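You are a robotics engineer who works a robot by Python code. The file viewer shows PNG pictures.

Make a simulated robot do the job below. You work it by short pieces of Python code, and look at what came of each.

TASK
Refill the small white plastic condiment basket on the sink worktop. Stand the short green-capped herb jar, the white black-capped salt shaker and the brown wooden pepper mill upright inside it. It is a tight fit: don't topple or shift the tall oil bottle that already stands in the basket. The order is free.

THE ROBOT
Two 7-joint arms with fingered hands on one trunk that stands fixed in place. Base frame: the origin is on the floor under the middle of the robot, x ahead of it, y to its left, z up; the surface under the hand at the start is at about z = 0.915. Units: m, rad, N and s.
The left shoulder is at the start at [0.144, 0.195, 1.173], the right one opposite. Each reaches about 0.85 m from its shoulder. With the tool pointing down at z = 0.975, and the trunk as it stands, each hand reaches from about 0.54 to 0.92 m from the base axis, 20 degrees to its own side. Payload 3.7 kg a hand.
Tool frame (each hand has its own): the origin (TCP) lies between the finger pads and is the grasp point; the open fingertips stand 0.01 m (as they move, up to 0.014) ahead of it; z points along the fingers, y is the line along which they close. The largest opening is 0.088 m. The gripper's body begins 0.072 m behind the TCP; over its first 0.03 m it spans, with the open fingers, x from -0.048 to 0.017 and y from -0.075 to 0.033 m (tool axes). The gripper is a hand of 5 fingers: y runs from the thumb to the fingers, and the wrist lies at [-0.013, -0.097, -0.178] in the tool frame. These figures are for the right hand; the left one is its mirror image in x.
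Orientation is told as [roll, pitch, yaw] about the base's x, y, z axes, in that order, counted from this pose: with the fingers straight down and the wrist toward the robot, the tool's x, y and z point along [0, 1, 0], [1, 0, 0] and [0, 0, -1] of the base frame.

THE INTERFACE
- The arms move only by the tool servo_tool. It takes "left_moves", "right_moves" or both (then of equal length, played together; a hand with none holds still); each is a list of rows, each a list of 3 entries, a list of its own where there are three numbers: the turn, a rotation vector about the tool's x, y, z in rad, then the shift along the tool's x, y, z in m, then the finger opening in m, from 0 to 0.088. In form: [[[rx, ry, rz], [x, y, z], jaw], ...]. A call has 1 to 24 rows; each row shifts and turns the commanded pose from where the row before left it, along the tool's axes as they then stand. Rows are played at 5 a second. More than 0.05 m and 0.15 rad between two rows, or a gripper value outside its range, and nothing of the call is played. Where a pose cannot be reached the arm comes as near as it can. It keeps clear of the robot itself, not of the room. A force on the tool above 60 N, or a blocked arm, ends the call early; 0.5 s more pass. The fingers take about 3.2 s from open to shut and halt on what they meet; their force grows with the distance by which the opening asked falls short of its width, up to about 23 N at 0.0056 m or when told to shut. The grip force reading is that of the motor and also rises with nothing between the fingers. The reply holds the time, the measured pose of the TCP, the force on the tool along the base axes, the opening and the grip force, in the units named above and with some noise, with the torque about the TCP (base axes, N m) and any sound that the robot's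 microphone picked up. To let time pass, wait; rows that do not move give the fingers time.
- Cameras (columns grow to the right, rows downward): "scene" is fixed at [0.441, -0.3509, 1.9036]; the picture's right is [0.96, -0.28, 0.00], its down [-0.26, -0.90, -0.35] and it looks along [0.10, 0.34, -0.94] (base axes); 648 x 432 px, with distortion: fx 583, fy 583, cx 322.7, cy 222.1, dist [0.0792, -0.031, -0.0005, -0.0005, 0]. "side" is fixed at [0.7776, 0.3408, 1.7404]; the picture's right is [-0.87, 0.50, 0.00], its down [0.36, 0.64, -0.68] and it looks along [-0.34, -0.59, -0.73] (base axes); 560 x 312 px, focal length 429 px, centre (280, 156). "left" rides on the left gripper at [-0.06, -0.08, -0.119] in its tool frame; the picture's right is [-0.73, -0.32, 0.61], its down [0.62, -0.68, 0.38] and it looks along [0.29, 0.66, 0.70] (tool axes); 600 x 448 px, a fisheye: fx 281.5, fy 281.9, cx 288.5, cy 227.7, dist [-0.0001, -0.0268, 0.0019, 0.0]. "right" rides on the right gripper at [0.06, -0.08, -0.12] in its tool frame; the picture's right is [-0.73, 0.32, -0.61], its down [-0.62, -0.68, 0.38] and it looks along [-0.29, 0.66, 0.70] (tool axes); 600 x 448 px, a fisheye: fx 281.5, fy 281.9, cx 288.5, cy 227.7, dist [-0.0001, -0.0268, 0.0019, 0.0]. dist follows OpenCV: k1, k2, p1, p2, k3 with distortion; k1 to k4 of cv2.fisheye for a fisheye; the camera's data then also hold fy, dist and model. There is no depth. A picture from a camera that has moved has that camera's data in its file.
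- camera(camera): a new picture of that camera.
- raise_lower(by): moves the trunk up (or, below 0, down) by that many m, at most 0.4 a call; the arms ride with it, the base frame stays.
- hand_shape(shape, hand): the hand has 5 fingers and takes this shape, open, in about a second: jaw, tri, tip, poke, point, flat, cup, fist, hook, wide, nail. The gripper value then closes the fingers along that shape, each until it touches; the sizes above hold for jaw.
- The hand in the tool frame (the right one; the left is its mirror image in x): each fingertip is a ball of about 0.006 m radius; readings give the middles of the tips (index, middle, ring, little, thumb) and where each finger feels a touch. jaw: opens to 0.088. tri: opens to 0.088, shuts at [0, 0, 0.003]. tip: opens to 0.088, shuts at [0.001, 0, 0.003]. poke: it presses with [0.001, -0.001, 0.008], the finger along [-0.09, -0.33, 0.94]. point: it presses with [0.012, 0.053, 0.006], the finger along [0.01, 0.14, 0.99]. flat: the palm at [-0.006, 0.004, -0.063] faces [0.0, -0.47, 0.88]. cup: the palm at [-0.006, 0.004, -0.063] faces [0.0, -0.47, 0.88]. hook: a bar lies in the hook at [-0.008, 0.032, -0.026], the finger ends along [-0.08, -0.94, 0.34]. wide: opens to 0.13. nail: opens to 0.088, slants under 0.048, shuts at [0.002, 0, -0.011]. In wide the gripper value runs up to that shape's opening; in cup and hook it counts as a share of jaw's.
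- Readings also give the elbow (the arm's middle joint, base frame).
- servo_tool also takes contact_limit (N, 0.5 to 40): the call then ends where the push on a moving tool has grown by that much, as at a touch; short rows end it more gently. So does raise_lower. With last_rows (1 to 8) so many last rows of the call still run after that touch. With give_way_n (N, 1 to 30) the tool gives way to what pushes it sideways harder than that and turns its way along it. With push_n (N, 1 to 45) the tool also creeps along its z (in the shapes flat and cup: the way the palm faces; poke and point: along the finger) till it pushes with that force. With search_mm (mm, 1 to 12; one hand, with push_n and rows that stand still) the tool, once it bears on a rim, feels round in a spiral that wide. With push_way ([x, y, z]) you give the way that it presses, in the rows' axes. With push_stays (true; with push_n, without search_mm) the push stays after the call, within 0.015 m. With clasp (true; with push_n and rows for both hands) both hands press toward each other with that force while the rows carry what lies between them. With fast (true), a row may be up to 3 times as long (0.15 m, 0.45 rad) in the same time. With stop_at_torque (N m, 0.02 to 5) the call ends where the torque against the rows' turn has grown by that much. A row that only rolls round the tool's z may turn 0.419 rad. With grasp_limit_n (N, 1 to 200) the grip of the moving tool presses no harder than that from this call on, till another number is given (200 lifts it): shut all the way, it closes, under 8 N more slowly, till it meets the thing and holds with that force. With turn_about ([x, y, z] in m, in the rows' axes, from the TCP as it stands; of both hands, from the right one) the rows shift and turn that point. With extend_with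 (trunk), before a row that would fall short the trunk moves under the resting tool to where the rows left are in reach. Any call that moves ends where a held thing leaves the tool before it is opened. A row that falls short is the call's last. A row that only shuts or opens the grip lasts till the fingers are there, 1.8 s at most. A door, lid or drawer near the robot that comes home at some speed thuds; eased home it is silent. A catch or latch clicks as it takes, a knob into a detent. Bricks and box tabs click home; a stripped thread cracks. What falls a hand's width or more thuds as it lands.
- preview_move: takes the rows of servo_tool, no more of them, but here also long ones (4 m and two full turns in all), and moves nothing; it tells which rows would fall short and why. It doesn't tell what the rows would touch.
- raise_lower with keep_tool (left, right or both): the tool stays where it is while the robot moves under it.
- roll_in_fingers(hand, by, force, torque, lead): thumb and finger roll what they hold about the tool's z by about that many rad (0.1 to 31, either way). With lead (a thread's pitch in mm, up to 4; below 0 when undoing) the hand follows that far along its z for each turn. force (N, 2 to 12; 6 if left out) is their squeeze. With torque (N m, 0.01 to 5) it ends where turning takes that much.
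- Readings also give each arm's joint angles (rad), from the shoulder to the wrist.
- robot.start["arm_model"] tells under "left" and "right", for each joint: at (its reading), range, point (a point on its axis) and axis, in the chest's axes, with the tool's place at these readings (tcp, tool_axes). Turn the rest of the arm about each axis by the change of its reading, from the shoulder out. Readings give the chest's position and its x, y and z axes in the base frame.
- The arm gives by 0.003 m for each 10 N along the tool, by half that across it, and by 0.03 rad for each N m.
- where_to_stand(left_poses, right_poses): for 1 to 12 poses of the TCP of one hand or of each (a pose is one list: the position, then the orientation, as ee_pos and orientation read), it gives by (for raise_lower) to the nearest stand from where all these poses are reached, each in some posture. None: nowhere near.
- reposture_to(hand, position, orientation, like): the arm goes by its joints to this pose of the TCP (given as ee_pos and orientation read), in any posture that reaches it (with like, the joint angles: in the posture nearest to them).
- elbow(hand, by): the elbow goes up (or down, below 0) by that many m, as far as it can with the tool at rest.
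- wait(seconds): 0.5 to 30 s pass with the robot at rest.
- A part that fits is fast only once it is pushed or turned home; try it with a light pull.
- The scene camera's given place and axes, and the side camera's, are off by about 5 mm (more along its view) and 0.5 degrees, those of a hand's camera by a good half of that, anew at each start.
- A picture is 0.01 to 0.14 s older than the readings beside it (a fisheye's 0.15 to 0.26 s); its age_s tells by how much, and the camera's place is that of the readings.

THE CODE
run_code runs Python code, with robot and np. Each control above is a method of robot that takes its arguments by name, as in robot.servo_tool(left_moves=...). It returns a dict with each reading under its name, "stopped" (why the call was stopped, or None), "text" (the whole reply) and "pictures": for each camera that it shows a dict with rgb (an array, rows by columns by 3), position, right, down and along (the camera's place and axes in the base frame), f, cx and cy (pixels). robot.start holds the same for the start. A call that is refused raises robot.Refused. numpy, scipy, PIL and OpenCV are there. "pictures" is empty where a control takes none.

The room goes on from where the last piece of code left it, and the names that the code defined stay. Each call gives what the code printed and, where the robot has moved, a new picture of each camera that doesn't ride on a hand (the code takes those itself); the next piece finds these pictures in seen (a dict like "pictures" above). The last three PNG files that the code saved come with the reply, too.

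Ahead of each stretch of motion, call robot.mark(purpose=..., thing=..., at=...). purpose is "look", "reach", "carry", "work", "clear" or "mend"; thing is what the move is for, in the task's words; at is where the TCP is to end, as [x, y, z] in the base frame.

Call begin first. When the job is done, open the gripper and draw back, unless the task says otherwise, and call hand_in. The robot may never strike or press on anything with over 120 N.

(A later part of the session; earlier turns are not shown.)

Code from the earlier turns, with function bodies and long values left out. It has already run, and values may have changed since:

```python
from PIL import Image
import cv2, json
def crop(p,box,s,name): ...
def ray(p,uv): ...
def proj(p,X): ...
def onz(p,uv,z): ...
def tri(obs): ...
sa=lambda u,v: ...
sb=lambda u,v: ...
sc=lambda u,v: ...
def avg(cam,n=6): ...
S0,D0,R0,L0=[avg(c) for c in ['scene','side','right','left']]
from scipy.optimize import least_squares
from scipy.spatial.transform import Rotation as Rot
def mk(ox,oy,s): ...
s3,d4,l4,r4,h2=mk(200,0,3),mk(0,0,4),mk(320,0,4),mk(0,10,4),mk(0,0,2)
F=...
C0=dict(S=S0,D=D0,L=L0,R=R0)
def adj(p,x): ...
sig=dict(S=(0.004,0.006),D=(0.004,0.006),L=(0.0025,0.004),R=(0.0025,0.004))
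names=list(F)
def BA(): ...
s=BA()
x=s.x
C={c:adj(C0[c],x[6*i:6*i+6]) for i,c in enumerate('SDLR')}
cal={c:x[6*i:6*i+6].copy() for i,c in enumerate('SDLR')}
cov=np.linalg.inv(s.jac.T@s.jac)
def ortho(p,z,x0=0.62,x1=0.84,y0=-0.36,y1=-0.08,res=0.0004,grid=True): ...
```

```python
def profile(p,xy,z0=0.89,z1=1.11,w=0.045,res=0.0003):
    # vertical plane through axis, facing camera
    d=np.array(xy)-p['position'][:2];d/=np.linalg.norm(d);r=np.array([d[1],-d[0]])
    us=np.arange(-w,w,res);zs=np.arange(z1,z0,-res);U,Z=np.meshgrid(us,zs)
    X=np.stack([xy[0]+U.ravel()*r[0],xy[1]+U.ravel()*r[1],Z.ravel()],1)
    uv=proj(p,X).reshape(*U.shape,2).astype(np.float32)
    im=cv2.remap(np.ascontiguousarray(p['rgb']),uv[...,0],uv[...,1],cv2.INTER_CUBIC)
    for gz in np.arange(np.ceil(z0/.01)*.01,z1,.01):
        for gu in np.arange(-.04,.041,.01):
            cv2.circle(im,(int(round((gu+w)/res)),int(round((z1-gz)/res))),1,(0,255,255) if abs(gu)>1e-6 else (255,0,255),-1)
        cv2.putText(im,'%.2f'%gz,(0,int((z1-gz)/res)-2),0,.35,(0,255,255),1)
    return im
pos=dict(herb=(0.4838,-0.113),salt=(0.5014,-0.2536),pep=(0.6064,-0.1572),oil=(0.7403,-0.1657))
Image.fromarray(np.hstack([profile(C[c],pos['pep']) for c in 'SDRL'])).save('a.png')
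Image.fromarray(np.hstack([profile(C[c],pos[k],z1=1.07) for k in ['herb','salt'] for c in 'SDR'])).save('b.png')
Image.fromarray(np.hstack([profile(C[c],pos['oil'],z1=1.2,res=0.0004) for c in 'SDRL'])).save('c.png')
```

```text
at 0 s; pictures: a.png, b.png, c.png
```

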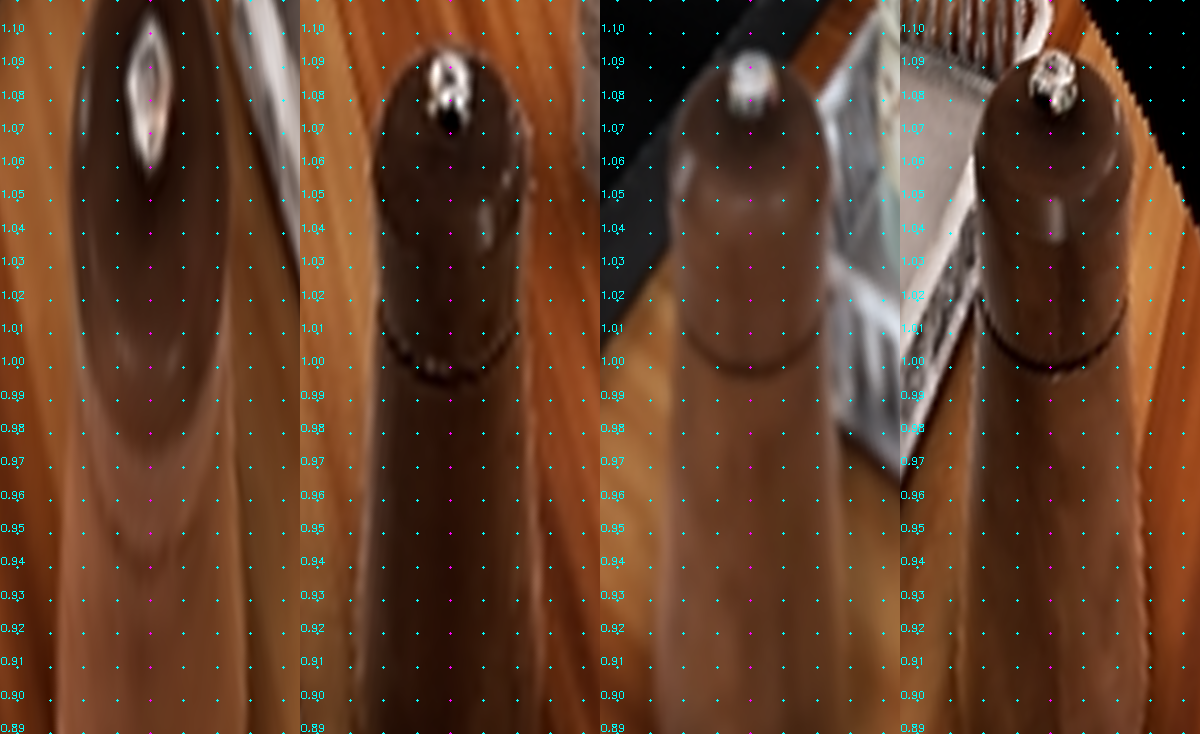

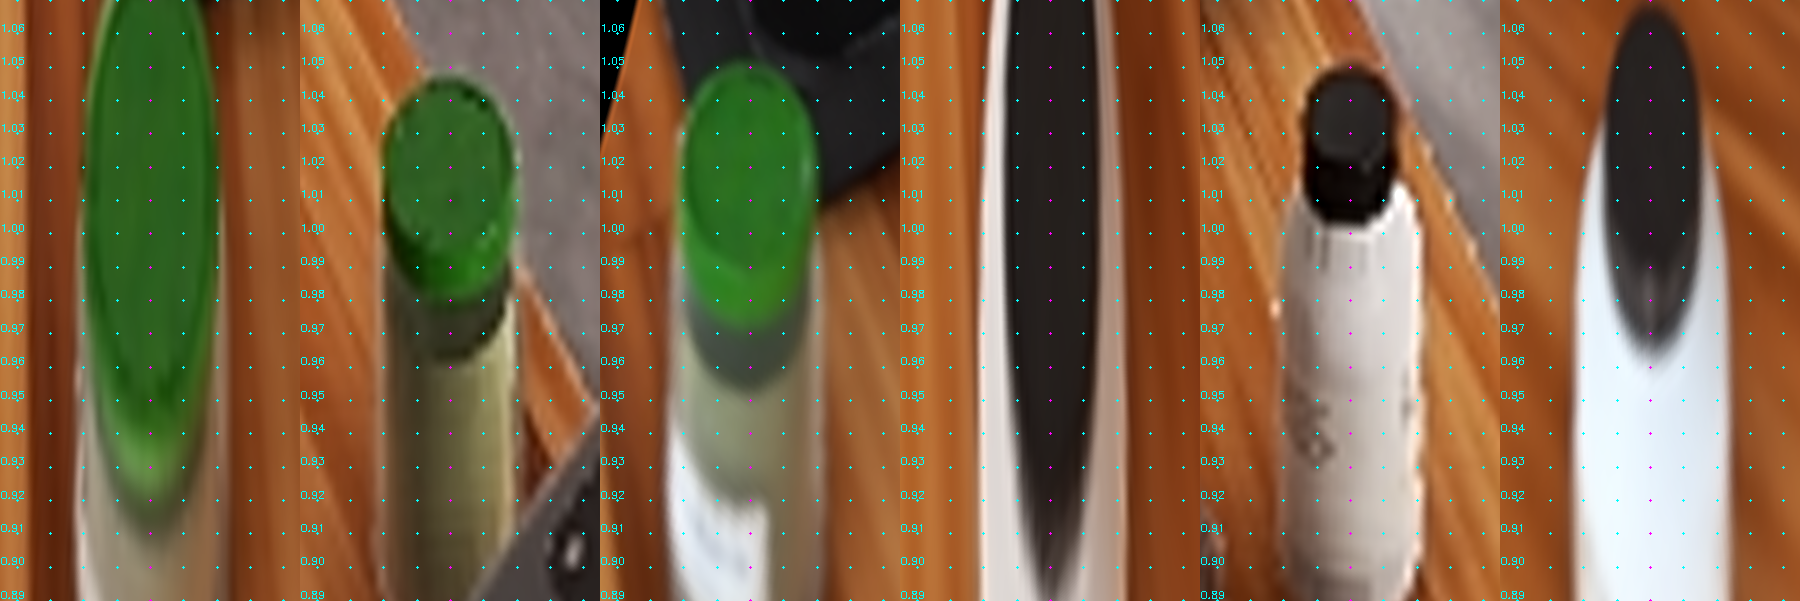

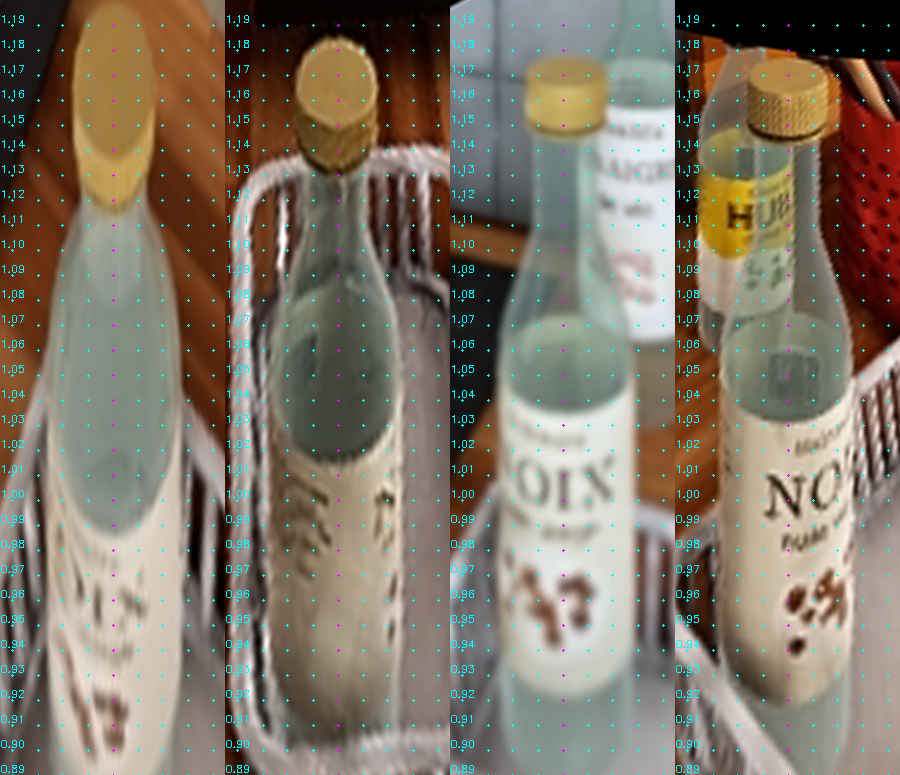

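```python
from scipy.optimize import minimize
rad=np.array([0.022,0.0225,0.028]);oil=np.array([0.7405,-0.166]);ro=0.0265
X0,X1,Y0,Y1=0.676,0.768,-0.295,-0.136
def cons(v):
    p=v[:6].reshape(3,2);c=v[6];o=[]
    for i in range(3):
        o+=[p[i,0]-rad[i]-X0-c,X1-p[i,0]-rad[i]-c,p[i,1]-rad[i]-Y0-c,Y1-p[i,1]-rad[i]-c,np.linalg.norm(p[i]-oil)-ro-rad[i]-c-0.002]
        for j in range(i): o.append(np.linalg.norm(p[i]-p[j])-rad[i]-rad[j]-c)
    return np.array(o)
rng=np.random.default_rng(0);sol={}
for t in range(300):
    v=np.r_[np.c_[rng.uniform(X0,X1,3),rng.uniform(Y0,Y1,3)].ravel(),0]
    r=minimize(lambda v:-v[6],v,constraints=dict(type='ineq',fun=cons),method='SLSQP')
    if r.success: sol[round(r.x[6],4)]=r.x[:6]
for k in sorted(sol,reverse=True)[:10]: print(k,sol[k])
for n,p in [('herb',[0.484,-0.113,1.012]),('salt',[0.501,-0.254,1.028]),('pep',[0.606,-0.157,1.05]),('p1',[0.702,-0.2,1.015]),('p2',[0.742,-0.23,1.03]),('p3',[0.708,-0.265,1.055])]:
    for yaw in [-0.8,-0.4,0,0.4,0.8]:
        r=robot.where_to_stand(right_poses=[p+[0,0,yaw]])
        print(n,yaw,r['text'][:150].replace('\n',' '))
```

```text
0.0029 [ 0.7009 -0.2018  0.7426 -0.2244  0.7069 -0.2641]
0.0024 [ 0.7436 -0.2508  0.7009 -0.2701  0.7064 -0.214 ]
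0.0023 [ 0.7003 -0.2707  0.7432 -0.2518  0.7063 -0.2139]
0.0019 [ 0.6999 -0.1991  0.7004 -0.2706  0.7381 -0.2342]
0.0018 [ 0.6998 -0.2712  0.7003 -0.2003  0.7382 -0.2364]
0.0013 [ 0.7447 -0.2717  0.6998 -0.2632  0.7053 -0.2118]
0.0012 [ 0.7448 -0.2718  0.6997 -0.2645  0.7301 -0.2228]
0.0011 [ 0.7449 -0.2174  0.6996 -0.2231  0.7286 -0.2659]
0.0002 [ 0.7381 -0.2166  0.6987 -0.1956  0.7398 -0.2668]
0.0001 [ 0.6981 -0.1936  0.7454 -0.2724  0.7041 -0.2433]
herb -0.8 by: 0.0
herb -0.4 by: 0.0
herb 0 by: 0.1
herb 0.4 by: 0.0
herb 0.8 by: 0.0
salt -0.8 by: 0.0
salt -0.4 by: 0.0
salt 0 by: 0.0
salt 0.4 by: 0.0
salt 0.8 by: 0.0
pep -0.8 by: 0.0
pep -0.4 by: 0.0
pep 0 by: 0.0
pep 0.4 by: 0.0
pep 0.8 by: 0.0
p1 -0.8 by: 0.0
p1 -0.4 by: 0.0
p1 0 by: 0.0
p1 0.4 by: 0.0
p1 0.8 by: 0.0
p2 -0.8 by: -0.1
p2 -0.4 by: 0.0
p2 0 by: 0.0
p2 0.4 by: -0.1
p2 0.8 by: -0.1
p3 -0.8 by: 0.0
p3 -0.4 by: 0.0
p3 0 by: 0.0
p3 0.4 by: 0.0
p3 0.8 by: -0.1
at 0 s; pictures: scene, side
```

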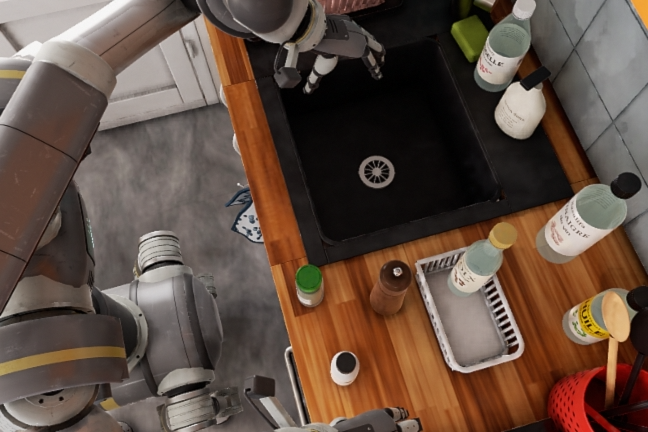

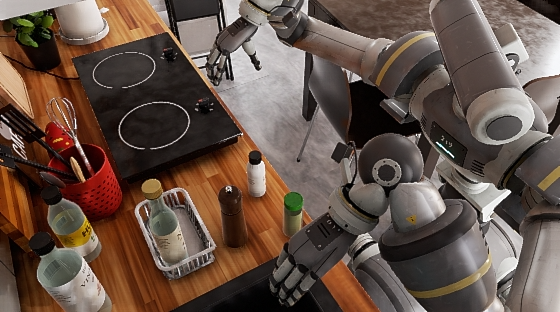

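```python
AM=robot.start['arm_model']['right']
Rb=np.array([[0,1,0],[1,0,0],[0,0,-1.]]).T
def Rof(rpy): return Rot.from_euler('xyz',rpy).as_matrix()@Rb
def Ryaw(y): return Rof([0,0,y])
last=robot.start
def fk(q,rd=None):
    rd=rd or last
    R=np.eye(3);t=np.zeros(3);pts=[]
    for i in range(7):
        a=np.array(AM['axis'][i]);a/=np.linalg.norm(a);p=np.array(AM['point'][i])
        pts.append(R@p+t)
        Ri=Rot.from_rotvec(a*(q[i]-AM['at'][i])).as_matrix()
        t=R@(p-Ri@p)+t;R=R@Ri
    Cc=np.array(rd['chest axes']).T;c=np.array(rd['chest position'])
    return Cc@(R@np.array(AM['tcp'])+t)+c,Cc@R@np.array(AM['tool_axes']).T,np.array(pts)@Cc.T+c
q0=np.array(last['right_joint angles']);print(fk(q0))
lo,hi=np.array(AM['range']).T
def ik(p,R,q):
    def res(x):
        P_,R_,_=fk(x);return np.r_[(P_-p)*100,Rot.from_matrix(R_@R.T).as_rotvec()*30,(x-q)*0.1]
    s=least_squares(res,np.clip(q,lo+.031,hi-.031),bounds=(lo+.03,hi-.03));return s.x,np.linalg.norm(s.fun[:6])
def row(p0,R0_,p1,R1,j):
    return [Rot.from_matrix(R0_.T@R1).as_rotvec().tolist(),(R0_.T@(np.array(p1)-p0)).tolist(),float(j)]
cmd=dict(p=np.array(last['right_ee_pos']),R=Rof(last['right_orientation']),j=0.088)
def prev(wps):
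    rows=[];p,R=cmd['p'],cmd['R']
    for w in wps:
        p1=np.array(w[:3]);R1=Ryaw(w[3]);rows.append(row(p,R,p1,R1,0.06));p,R=p1,R1
    return robot.preview_move(right_moves=rows)['text']
wps=[[.501,-.254,1.08,0],[.501,-.254,1.027,0],[.501,-.254,1.11,0],[.701,-.202,1.11,-.4],[.701,-.202,1.03,-.4],[.701,-.202,1.12,-.4],[.52,-.2,1.12,0],[.484,-.113,1.06,0.3],[.484,-.113,1.013,.3],[.5,-.2,1.1,.3],[.742,-.26,1.1,.4],[.742,-.224,1.1,.4],[.742,-.224,1.016,.4],[.742,-.224,1.12,.4],[.606,-.157,1.12,0],[.606,-.157,1.05,0],[.606,-.157,1.14,0],[.707,-.264,1.14,0],[.707,-.264,1.053,0]]
q=q0
for w in wps:
    q,e=ik(np.array(w[:3]),Ryaw(w[3]),q);print(w,np.round(q,2),round(e,3),fk(q)[2][3])
print(prev(wps))
```

```text
(array([ 0.4863, -0.3467,  1.198 ]), array([[-0.0004,  1.    , -0.0008],
       [ 1.    ,  0.0004, -0.0007],
       [-0.0006, -0.0008, -1.    ]]), array([[ 0.144 , -0.1255,  1.173 ],
       [ 0.144 , -0.1955,  1.173 ],
       [ 0.1687, -0.2912,  1.1593],
       [ 0.2461, -0.5128,  1.1498],
       [ 0.3036, -0.4794,  1.2282],
       [ 0.3896, -0.3593,  1.376 ],
       [ 0.4226, -0.3593,  1.332 ]]))
[0.501, -0.254, 1.08, 0] [ 1.16  1.14 -0.38  2.42 -1.97  1.78 -2.21] 0.0 [ 0.2733 -0.4934  1.0944]
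[0.501, -0.254, 1.027, 0] [ 0.97  1.21 -0.4   2.46 -2.11  1.62 -2.19] 0.0 [ 0.244  -0.5022  1.086 ]
[0.501, -0.254, 1.11, 0] [ 1.29  1.11 -0.39  2.38 -1.91  1.86 -2.21] 0.0 [ 0.2907 -0.4879  1.105 ]
[0.701, -0.202, 1.11, -0.4] [ 1.64  0.59 -0.83  1.66 -2.44  1.91 -2.13] 0.001 [ 0.4283 -0.3624  1.1187]
[0.701, -0.202, 1.03, -0.4] [ 1.48  0.63 -0.87  1.71 -2.51  1.79 -2.07] 0.0 [ 0.4097 -0.3738  1.0766]
[0.701, -0.202, 1.12, -0.4] [ 1.66  0.58 -0.82  1.64 -2.43  1.92 -2.14] 0.0 [ 0.4304 -0.3608  1.1247]
[0.52, -0.2, 1.12, 0] [ 1.48  0.9  -0.59  2.34 -1.98  1.98 -2.1 ] 0.001 [ 0.3549 -0.4464  1.1082]
[0.484, -0.113, 1.06, 0.3] [ 1.39  0.76 -0.74  2.48 -2.07  1.87 -2.12] 0.161 [ 0.3773 -0.4115  1.0703]
[0.484, -0.113, 1.013, 0.3] [ 1.32  0.83 -0.86  2.48 -2.2   1.74 -2.13] 0.799 [ 0.3569 -0.4259  1.0578]
[0.5, -0.2, 1.1, 0.3] [ 1.4   1.08 -0.58  2.39 -1.83  1.69 -2.34] 0.0 [ 0.3077 -0.4807  1.1136]
[0.742, -0.26, 1.1, 0.4] [ 2.1   0.87 -1.58  1.4  -1.57  1.1  -2.97] 0.87 [ 0.376  -0.431   1.2219]
[0.742, -0.224, 1.1, 0.4] [ 2.1   0.81 -1.59  1.39 -1.58  1.1  -2.93] 0.0 [ 0.3893 -0.4164  1.225 ]
[0.742, -0.224, 1.016, 0.4] [ 1.98  0.84 -1.64  1.45 -1.67  0.94 -2.89] 0.0 [ 0.3879 -0.4232  1.1912]
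[0.742, -0.224, 1.12, 0.4] [ 2.13  0.8  -1.57  1.37 -1.56  1.14 -2.95] 0.0 [ 0.3903 -0.4133  1.2329]
[0.606, -0.157, 1.12, 0] [ 2.23  0.9  -1.58  2.04 -1.86  1.44 -1.98] 0.001 [ 0.3623 -0.4368  1.2491]
[0.606, -0.157, 1.05, 0] [ 2.11  0.92 -1.65  2.1  -2.02  1.35 -1.9 ] 0.0 [ 0.3646 -0.4422  1.2192]
[0.606, -0.157, 1.14, 0] [ 2.26  0.89 -1.55  2.01 -1.82  1.47 -2.  ] 0.0 [ 0.3624 -0.4342  1.2565]
[0.707, -0.264, 1.14, 0] [ 2.19  0.91 -1.56  1.57 -1.79  1.3  -2.45] 0.0 [ 0.3609 -0.4409  1.2393]
[0.707, -0.264, 1.053, 0] [ 2.05  0.96 -1.62  1.66 -1.91  1.16 -2.36] 0.0 [ 0.3567 -0.4511  1.2058]
right hand would fall short: row 11 (row 11: joint 7 at its end (1 is at the shoulder); short by 0.006 m and 0.0 rad; another posture of the arm reaches the last pose; with extend_with the robot looks for a place from which the rows are in reach)
right fingertips at the last pose, as now bent (base frame): [[0.755, -0.259, 1.051], [0.756, -0.273, 1.05], [0.756, -0.287, 1.053], [0.754, -0.3, 1.069], [0.656, -0.264, 1.052]]
at 0 s; pictures: scene, side
```

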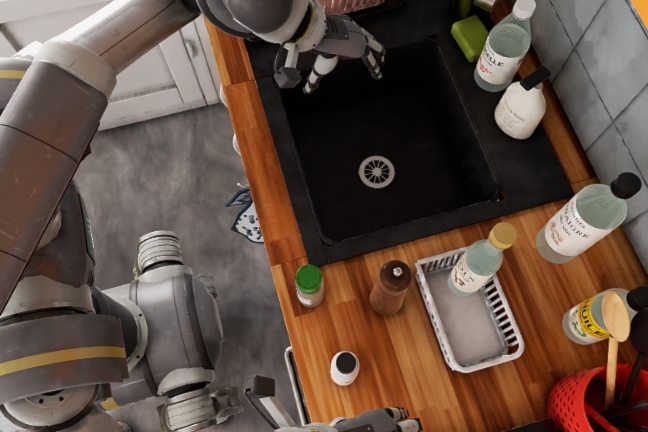

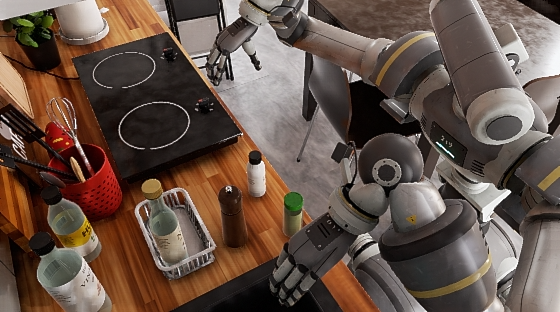

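```python
from scipy.interpolate import PchipInterpolator
cmd=dict(p=np.array(last['right_ee_pos']),R=Rof(last['right_orientation']),j=0.088)
def cyaw(): return Rot.from_matrix(cmd['R']@Rb.T).as_euler('xyz')
def plan(pts,yaw=None,jaw=None,step=0.03,blend=0.03,yr=(0,1),jr=(0,1),nmin=2,rp=(0,0)):
    P_=[cmd['p']]+[np.array(p,float) for p in pts]
    D=[P_[0]]
    for i in range(1,len(P_)-1):
        a,b,c=P_[i-1],P_[i],P_[i+1];bl=blend[i-1] if hasattr(blend,'__len__') else blend
        la,lc=np.linalg.norm(b-a),np.linalg.norm(c-b)
        s_=b+(a-b)/la*min(bl,la/2);e_=b+(c-b)/lc*min(bl,lc/2)
        for t in np.linspace(0,1,12): D.append((1-t)**2*s_+2*t*(1-t)*b+t*t*e_)
    D.append(P_[-1]);D=np.array(D);L=np.r_[0,np.cumsum(np.linalg.norm(np.diff(D,axis=0),axis=1)+1e-9)]
    R1=cmd['R'] if yaw is None else Rof([rp[0],rp[1],yaw]);rv=Rot.from_matrix(cmd['R'].T@R1).as_rotvec()
    j1=cmd['j'] if jaw is None else jaw
    n=int(max(nmin,np.ceil(L[-1]/step*1.35),np.ceil(np.linalg.norm(rv)/0.09/(yr[1]-yr[0]))));n=min(n,24)
    tt=(np.arange(n)+.5)/n;v=np.minimum(1,np.minimum(tt,1-tt)/0.25);u=np.cumsum(v)/v.sum()
    out=[]
    for a in u:
        p=np.array([np.interp(a*L[-1],L,D[:,k]) for k in range(3)])
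        fy=np.clip((a-yr[0])/(yr[1]-yr[0]),0,1);fj=np.clip((a-jr[0])/(jr[1]-jr[0]),0,1)
        out.append((p,cmd['R']@Rot.from_rotvec(rv*fy).as_matrix(),cmd['j']+(j1-cmd['j'])*fj))
    return out
def torows(pl):
    rows=[];p,R=cmd['p'],cmd['R']
    for p1,R1,j in pl: rows.append(row(p,R,p1,R1,j));p,R=p1,R1
    return rows
def show(r):
    for k in ['stopped','time','right_ee_pos','right_orientation','right_ft_force','right_ft_torque','right_grip_width','right_finger_force','right_fingertips','right_joint angles','right_elbow']: print(k,r.get(k))
    for k in r:
        if k not in robot.start: print(k,r[k])
def play(pl,**kw):
    global last
    r=robot.servo_tool(right_moves=torows(pl),**kw);last=r
    cmd.update(p=pl[-1][0].copy(),R=pl[-1][1].copy(),j=pl[-1][2])
    if r['stopped']: cmd.update(p=np.array(r['right_ee_pos']),R=Rof(r['right_orientation']))
    show(r);print('cmd',cmd['p'],cyaw());return r
Rst=Rof(robot.start['right_orientation'])
def hcam(n=3):
    p=avg('right',n);R=Rof(last['right_orientation'])@Rst.T
    return adj(p,np.r_[R@cal['R'][:3],R@cal['R'][3:]]),p
robot.mark(purpose='reach',thing='salt shaker',at=[0.5014,-0.2526,1.028])
last=robot.hand_shape(shape='tri',hand='right');show(last)
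r=play(plan([[0.5014,-0.2526,1.11],[0.5014,-0.2526,1.065]],yaw=0,jaw=0.056,step=0.04,blend=0.04))
R1,R1raw=hcam()
Image.fromarray(R1['rgb']).resize((1200,896),Image.BICUBIC).save('a.png')
print(proj(R1,[0.5014,-0.2536,1.0355])*2+.5)
```

```text
stopped None
time 0.9
right_ee_pos [0.4878, -0.3464, 1.198]
right_orientation [0.001, 0.0, 0.001]
right_ft_force [1.5, 0.1, -0.2]
right_ft_torque [0.02, -0.02, -0.01]
right_grip_width 0.0864
right_finger_force 0.0
right_fingertips [[0.0065, 0.0485, 0.0023], [-0.0067, 0.0504, 0.0028], [-0.021, -0.007, -0.0422], [-0.0308, -0.0069, -0.0466], [-0.0005, -0.0495, 0.0009]]
right_joint angles [1.388, 1.283, -0.216, 2.149, -1.679, 1.894, -2.491]
right_elbow [0.247, -0.5109, 1.151]
stopped None
time 2.6
right_ee_pos [0.4985, -0.2518, 1.0654]
right_orientation [0.001, 0.0, 0.001]
right_ft_force [-0.5, 0.4, -0.3]
right_ft_torque [0.01, 0.0, -0.03]
right_grip_width 0.0475
right_finger_force 0.0
right_fingertips [[0.0072, 0.0302, 0.0031], [-0.0079, 0.0323, 0.0028], [-0.0215, -0.0059, -0.0472], [-0.0301, -0.0062, -0.0532], [-0.0006, -0.0275, 0.0019]]
right_joint angles [1.204, 1.229, -0.506, 2.445, -1.981, 1.667, -2.161]
right_elbow [0.2588, -0.503, 1.1111]
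right joints allow a turn about the tool's z of [5.411, -0.698]
cmd [ 0.5014 -0.2526  1.065 ] [-0.  0. -0.]
[[500.7601 566.6227]]
at 3 s; pictures: scene, side, a.png
```

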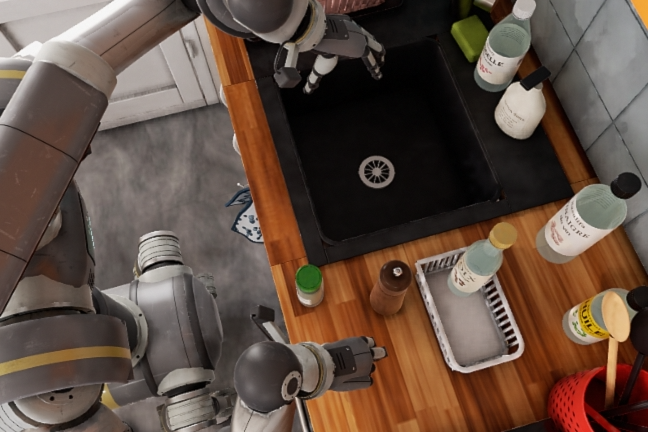

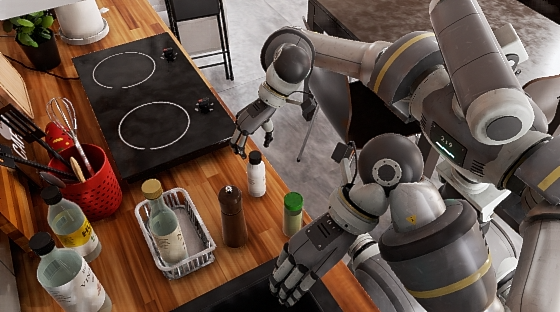

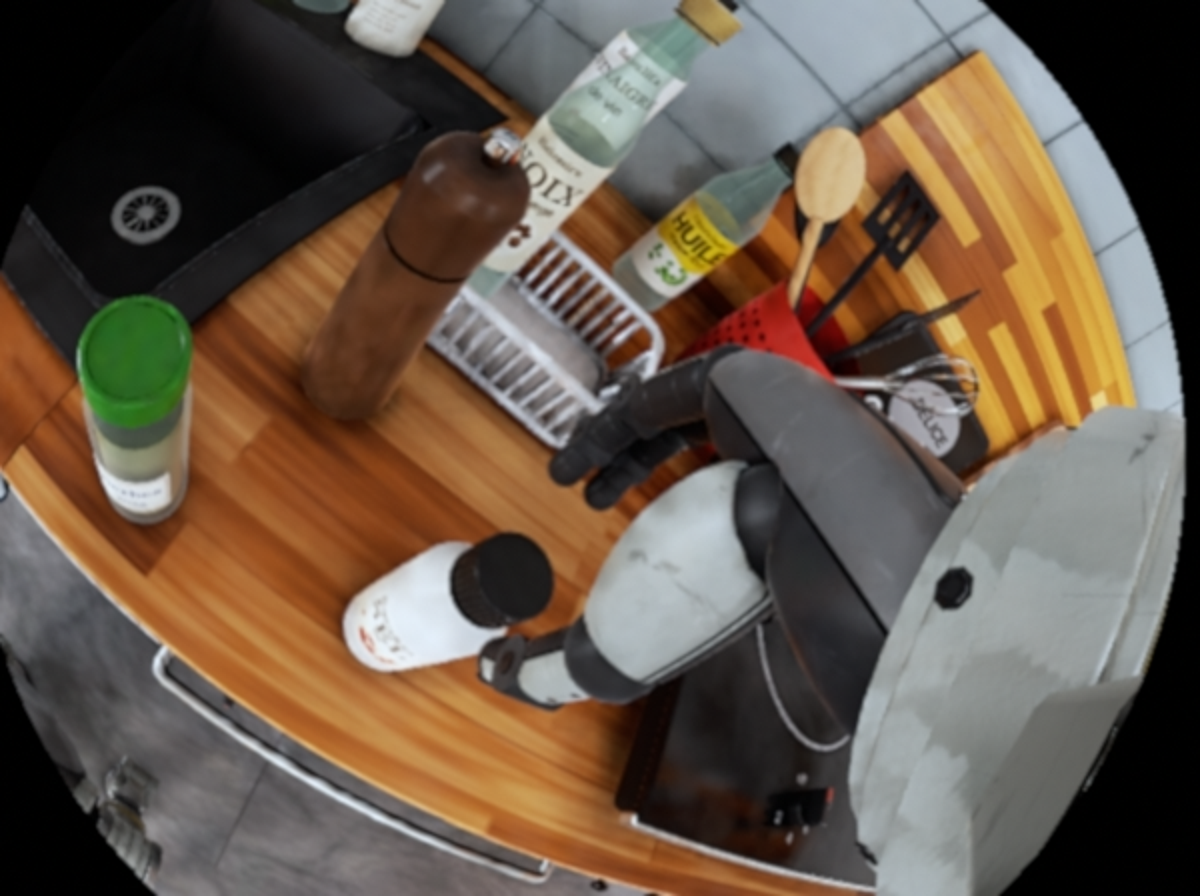

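```python
print(R1raw['position'],R0['position'],R1raw['position']-R0['position']+np.array(robot.start['right_ee_pos']),R1raw['along'],R0['along'])
r=robot.camera(camera='right');print({k:v for k,v in r.items() if k!='pictures'})
R1,R1raw=hcam(5);S1=avg('scene',4);D1=avg('side',4)
crop(R1raw,(20,50,340,370),4,'a.png');crop(S1,(230,290,410,420),7,'b.png');crop(D1,(210,80,330,210),8,'c.png')
```

```text
[ 0.4175 -0.1928  1.1857] [ 0.4057 -0.2868  1.318 ] [ 0.4996 -0.2524  1.0657] [ 0.6561 -0.2889 -0.6972] [ 0.6565 -0.2912 -0.6959]
{'stopped': None, 'text': 'taken', 'taken': ''}
at 3 s; pictures: a.png, b.png, c.png
```

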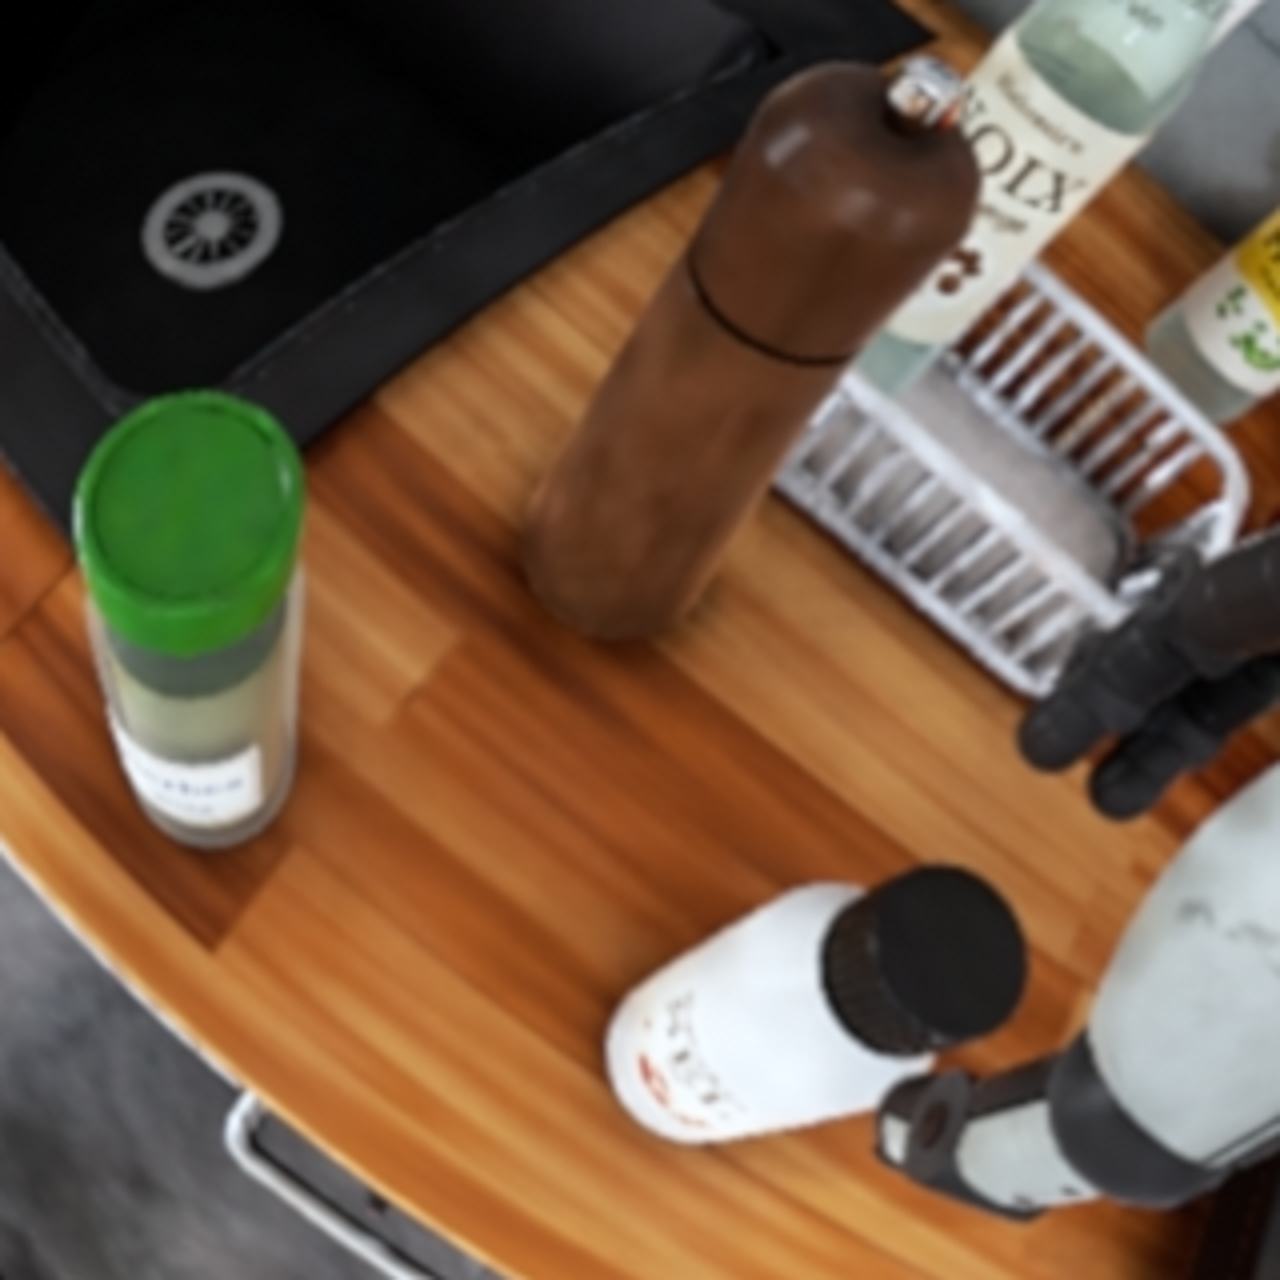

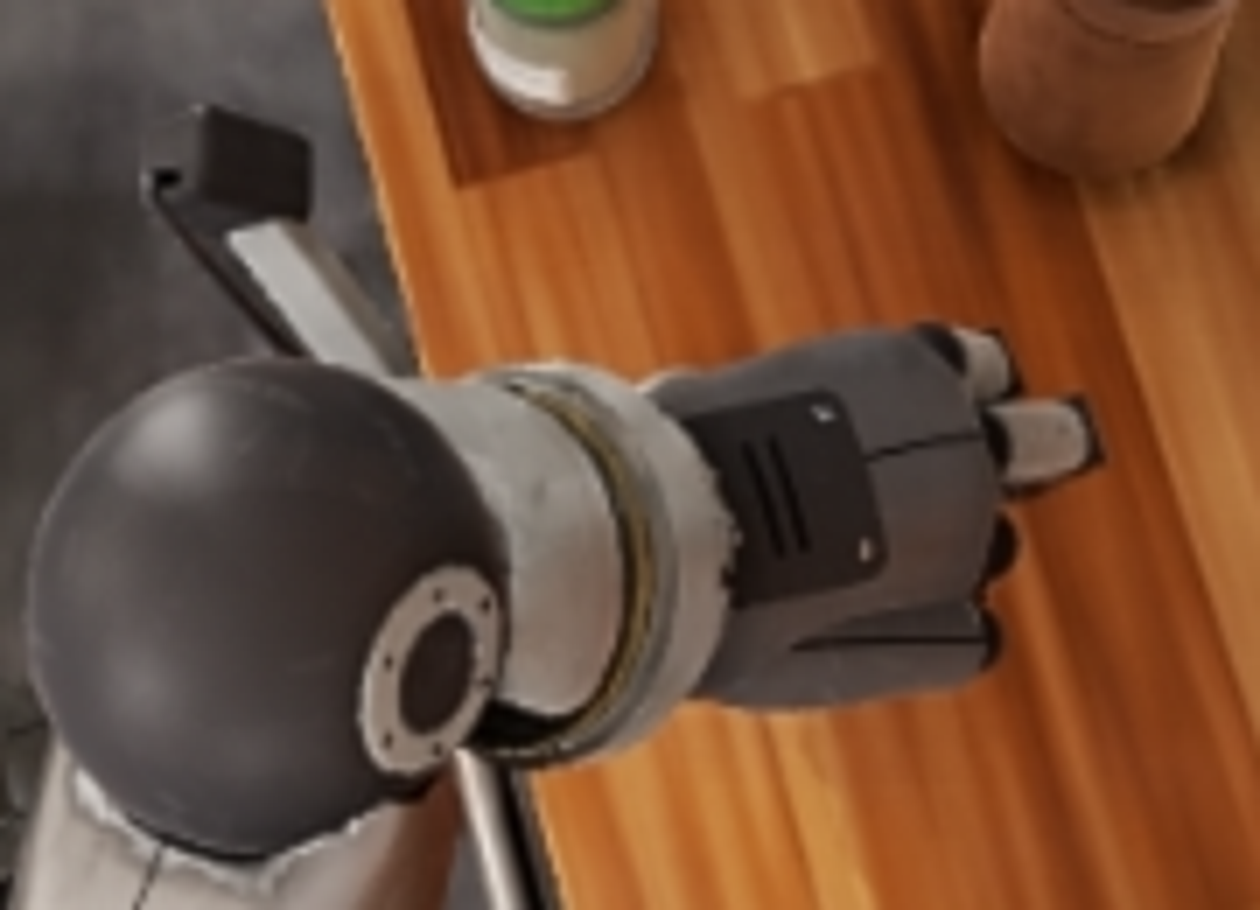

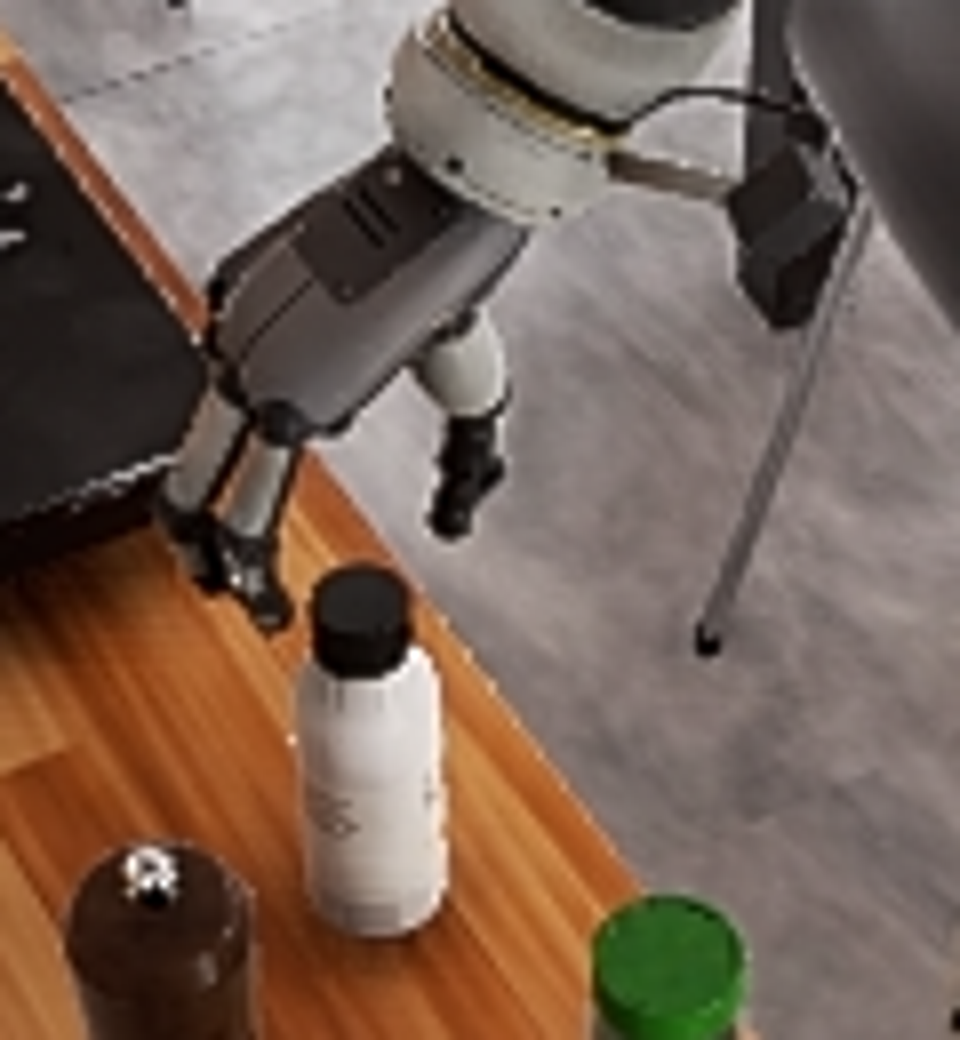

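```python
a4,s7,d8=mk(20,50,4),mk(230,290,7),mk(210,80,8)
C0['R1']=R1raw
for k,uv in dict(drain=a4(212,229),herb=a4(187,495),salt=a4(950,950),pep=a4(925,88),sinkc=a4(935,38),hob=h2(630,818)).items(): F[k]['R1']=uv
F['pl1']=dict(R1=a4(215,950),R=r4(160,978),S=s7(456,188))
F['pl2']=dict(R1=a4(466,638),R=r4(332,778),S=s7(876,66),L=l4(958,951))
prior={'pl1':([0,0,0.915],[1e3,1e3,.0015]),'pl2':([0,0,0.915],[1e3,1e3,.0015])}
tp=np.array(last['right_ee_pos']);Rr=Rof(last['right_orientation']);ft=np.array(last['right_fingertips'])
F['idx']=dict(R1=a4(1052,738),D=d8(268,612));prior['idx']=(tp+Rr@ft[0],[.003,.0015,.0015])
F['mid']=dict(R1=a4(1121,787));prior['mid']=(tp+Rr@ft[1],[.003,.0015,.0015])
F['thb']=dict(D=d8(452,520));prior['thb']=(tp+Rr@ft[4],[.003,.0015,.0015])
def camR(p): return np.array([p['right'],p['down'],p['along']]).T
def adjR(p,x):
    R=camR(p)@camR(R0).T;return adj(p,np.r_[R@x[:3],R@x[3:]])
def BA():
    global C,cal,PT
    ex=[c for c in C0 if c[0]=='R'];names=list(F);o=24+6*len(ex)
    def cams(x):
        C={c:adj(C0[c],x[6*i:6*i+6]) for i,c in enumerate('SDL')}
        for i,c in enumerate(ex): C[c]=adj(adjR(C0[c],x[18:24]),x[24+6*i:30+6*i])
        return C
    x0=np.concatenate([np.zeros(o)]+[tri([(C0[c],uv) for c,uv in F[k].items()])[0] if len(F[k])>1 else prior[k][0] for k in names])
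    def res(x):
        C=cams(x);r=[]
        for i,c in enumerate('SDLR'): r+=list(x[6*i:6*i+3]/sig[c][0])+list(x[6*i+3:6*i+6]/sig[c][1])
        for i,c in enumerate(ex): r+=list(x[24+6*i:27+6*i]/0.0007)+list(x[27+6*i:30+6*i]/0.002)
        for j,k in enumerate(names):
            X=x[o+3*j:o+3+3*j]
            for c,uv in F[k].items(): r+=list((proj(C[c],X)[0]-uv)/0.6)
            if k in prior: r+=list((X-prior[k][0])/prior[k][1])
        return np.array(r)
    s=least_squares(res,x0,x_scale=0.005,loss='soft_l1',f_scale=2);x=s.x
    C=cams(x);cal={c:x[6*i:6*i+6].copy() for i,c in enumerate('SDLR')};print(cal,x[24:o].reshape(-1,6),s.cost)
    PT={}
    for j,k in enumerate(names):
        X=x[o+3*j:o+3+3*j];PT[k]=X;print(k,X,{c:np.round(proj(C[c],X)[0]-uv,1).tolist() for c,uv in F[k].items()},prior[k][0] if k in prior else '')
BA()
```

```text
{'S': array([ 0.0002,  0.0041, -0.0087,  0.0027,  0.0024,  0.0013]), 'D': array([-0.001 ,  0.0014,  0.0003,  0.0003,  0.0057,  0.001 ]), 'L': array([-0.0005,  0.    ,  0.0009, -0.0017,  0.0005,  0.0019]), 'R': array([-0.0003, -0.0017,  0.0039,  0.0005, -0.0015, -0.0033])} [[-0.0003 -0.0006  0.0004  0.0007 -0.     -0.0005]
 [ 0.0003  0.0004 -0.0001 -0.0005 -0.0003 -0.0003]] 22.311234694931258
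drain [0.6983 0.1453 0.7545] {'S': [0.1, 0.3], 'L': [-0.2, -0.2], 'R': [-0.5, -0.1], 'R1': [-0.1, 0.0]} 
pep [ 0.6039 -0.1568  1.091 ] {'S': [0.7, -0.2], 'D': [0.2, -0.4], 'L': [0.1, 0.2], 'R': [0.0, 0.4], 'R1': [-0.1, -0.2]} 
oil [ 0.7371 -0.165   1.1708] {'S': [-0.4, 0.1], 'D': [0.3, 0.3], 'L': [-0.3, -0.1], 'R': [0.4, 0.2]} 
herb [ 0.4821 -0.1127  1.0294] {'S': [-0.1, 0.1], 'D': [-0.2, 0.2], 'R': [-0.7, -0.4], 'R1': [0.3, 0.2]} 
salt [ 0.499  -0.2525  1.044 ] {'S': [0.0, 0.2], 'D': [0.1, -0.6], 'R': [0.0, 0.6], 'R1': [-0.2, -0.5]} 
vin [ 0.9187 -0.1447  1.1727] {'S': [-0.2, 0.1], 'D': [0.0, 0.3], 'R': [0.6, -0.1]} 
sinkc [ 0.9875 -0.0678  0.917 ] {'S': [0.2, -0.6], 'L': [0.7, 0.5], 'R1': [0.5, -0.0]} 
hob [ 0.461  -0.405   0.9589] {'D': [0.5, 0.7], 'R': [0.3, -0.5], 'R1': [0.1, 0.5]} 
bk [ 0.6607 -0.1224  0.9748] {'S': [-0.0, -0.5], 'D': [-0.8, 0.3], 'L': [0.9, 0.1]} 
tile1 [1.0424 0.0062 1.025 ] {'S': [-0.1, 0.5], 'L': [-0.7, 0.0]} 
pl1 [ 0.4472 -0.1429  0.915 ] {'R1': [0.3, -0.2], 'R': [-0.5, 0.4], 'S': [0.1, -0.2]} [0, 0, 0.915]
pl2 [ 0.5529 -0.1427  0.9153] {'R1': [-0.4, 0.5], 'R': [0.2, -0.5], 'S': [-0.2, 0.1], 'L': [-0.3, -0.4]} [0, 0, 0.915]
idx [ 0.5302 -0.2455  1.062 ] {'R1': [-0.2, -0.1], 'D': [0.0, -0.5]} [ 0.5287 -0.2446  1.0623]
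mid [ 0.531  -0.2599  1.0627] {'R1': [-0.0, -0.0]} [ 0.5308 -0.2597  1.0626]
thb [ 0.4709 -0.2514  1.0626] {'D': [-0.2, -0.4]} [ 0.471  -0.2524  1.0635]
at 3 s; pictures: none, as the robot has not moved
```

```python
def hcam(n=3):
    p=avg('right',n);return adjR(p,cal['R']),p
def hold(j,n=1): return [(cmd['p'].copy(),cmd['R'].copy(),j)]*n
robot.mark(purpose='reach',thing='salt shaker',at=[0.499,-0.2525,1.037])
pl=plan([cmd['p']+[0,-0.0003,-0.0285]],step=0.012)
pl+=[(pl[-1][0],pl[-1][1],0.0)]*2
r=play(pl,grasp_limit_n=12)
Ra,Raraw=hcam();Da=avg('side',3)
crop(Ra,(120,140,400,400),4,'a.png');crop(Da,(210,100,330,230),8,'b.png')
```

```text
stopped None
time 6.3
right_ee_pos [0.5014, -0.2527, 1.0367]
right_orientation [0.001, 0.0, 0.001]
right_ft_force [-0.4, -0.4, 0.1]
right_ft_torque [0.01, -0.01, -0.01]
right_grip_width 0.0189
right_finger_force 12.6
right_fingertips [[0.0083, 0.0153, 0.0038], [-0.0073, 0.0153, 0.0025], [-0.0212, -0.0068, -0.0507], [-0.0308, -0.0061, -0.0571], [0.0005, -0.019, 0.0033]]
right_joint angles [1.112, 1.262, -0.532, 2.457, -2.056, 1.58, -2.152]
right_elbow [0.2467, -0.5073, 1.1068]
left_mean force [-0.26, 0.15, -0.03]
right_mean force [0.37, -0.04, -0.17]
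right_touch [[0.0061, 0.0125, 0.0042], [-0.0062, 0.0117, 0.0028], None, None, [0.0001, -0.0148, 0.0035]]
right joints allow a turn about the tool's z of [5.411, -0.698]
cmd [ 0.5014 -0.2529  1.0365] [-0.  0. -0.]
at 6 s; pictures: scene, side, a.png, b.png
```

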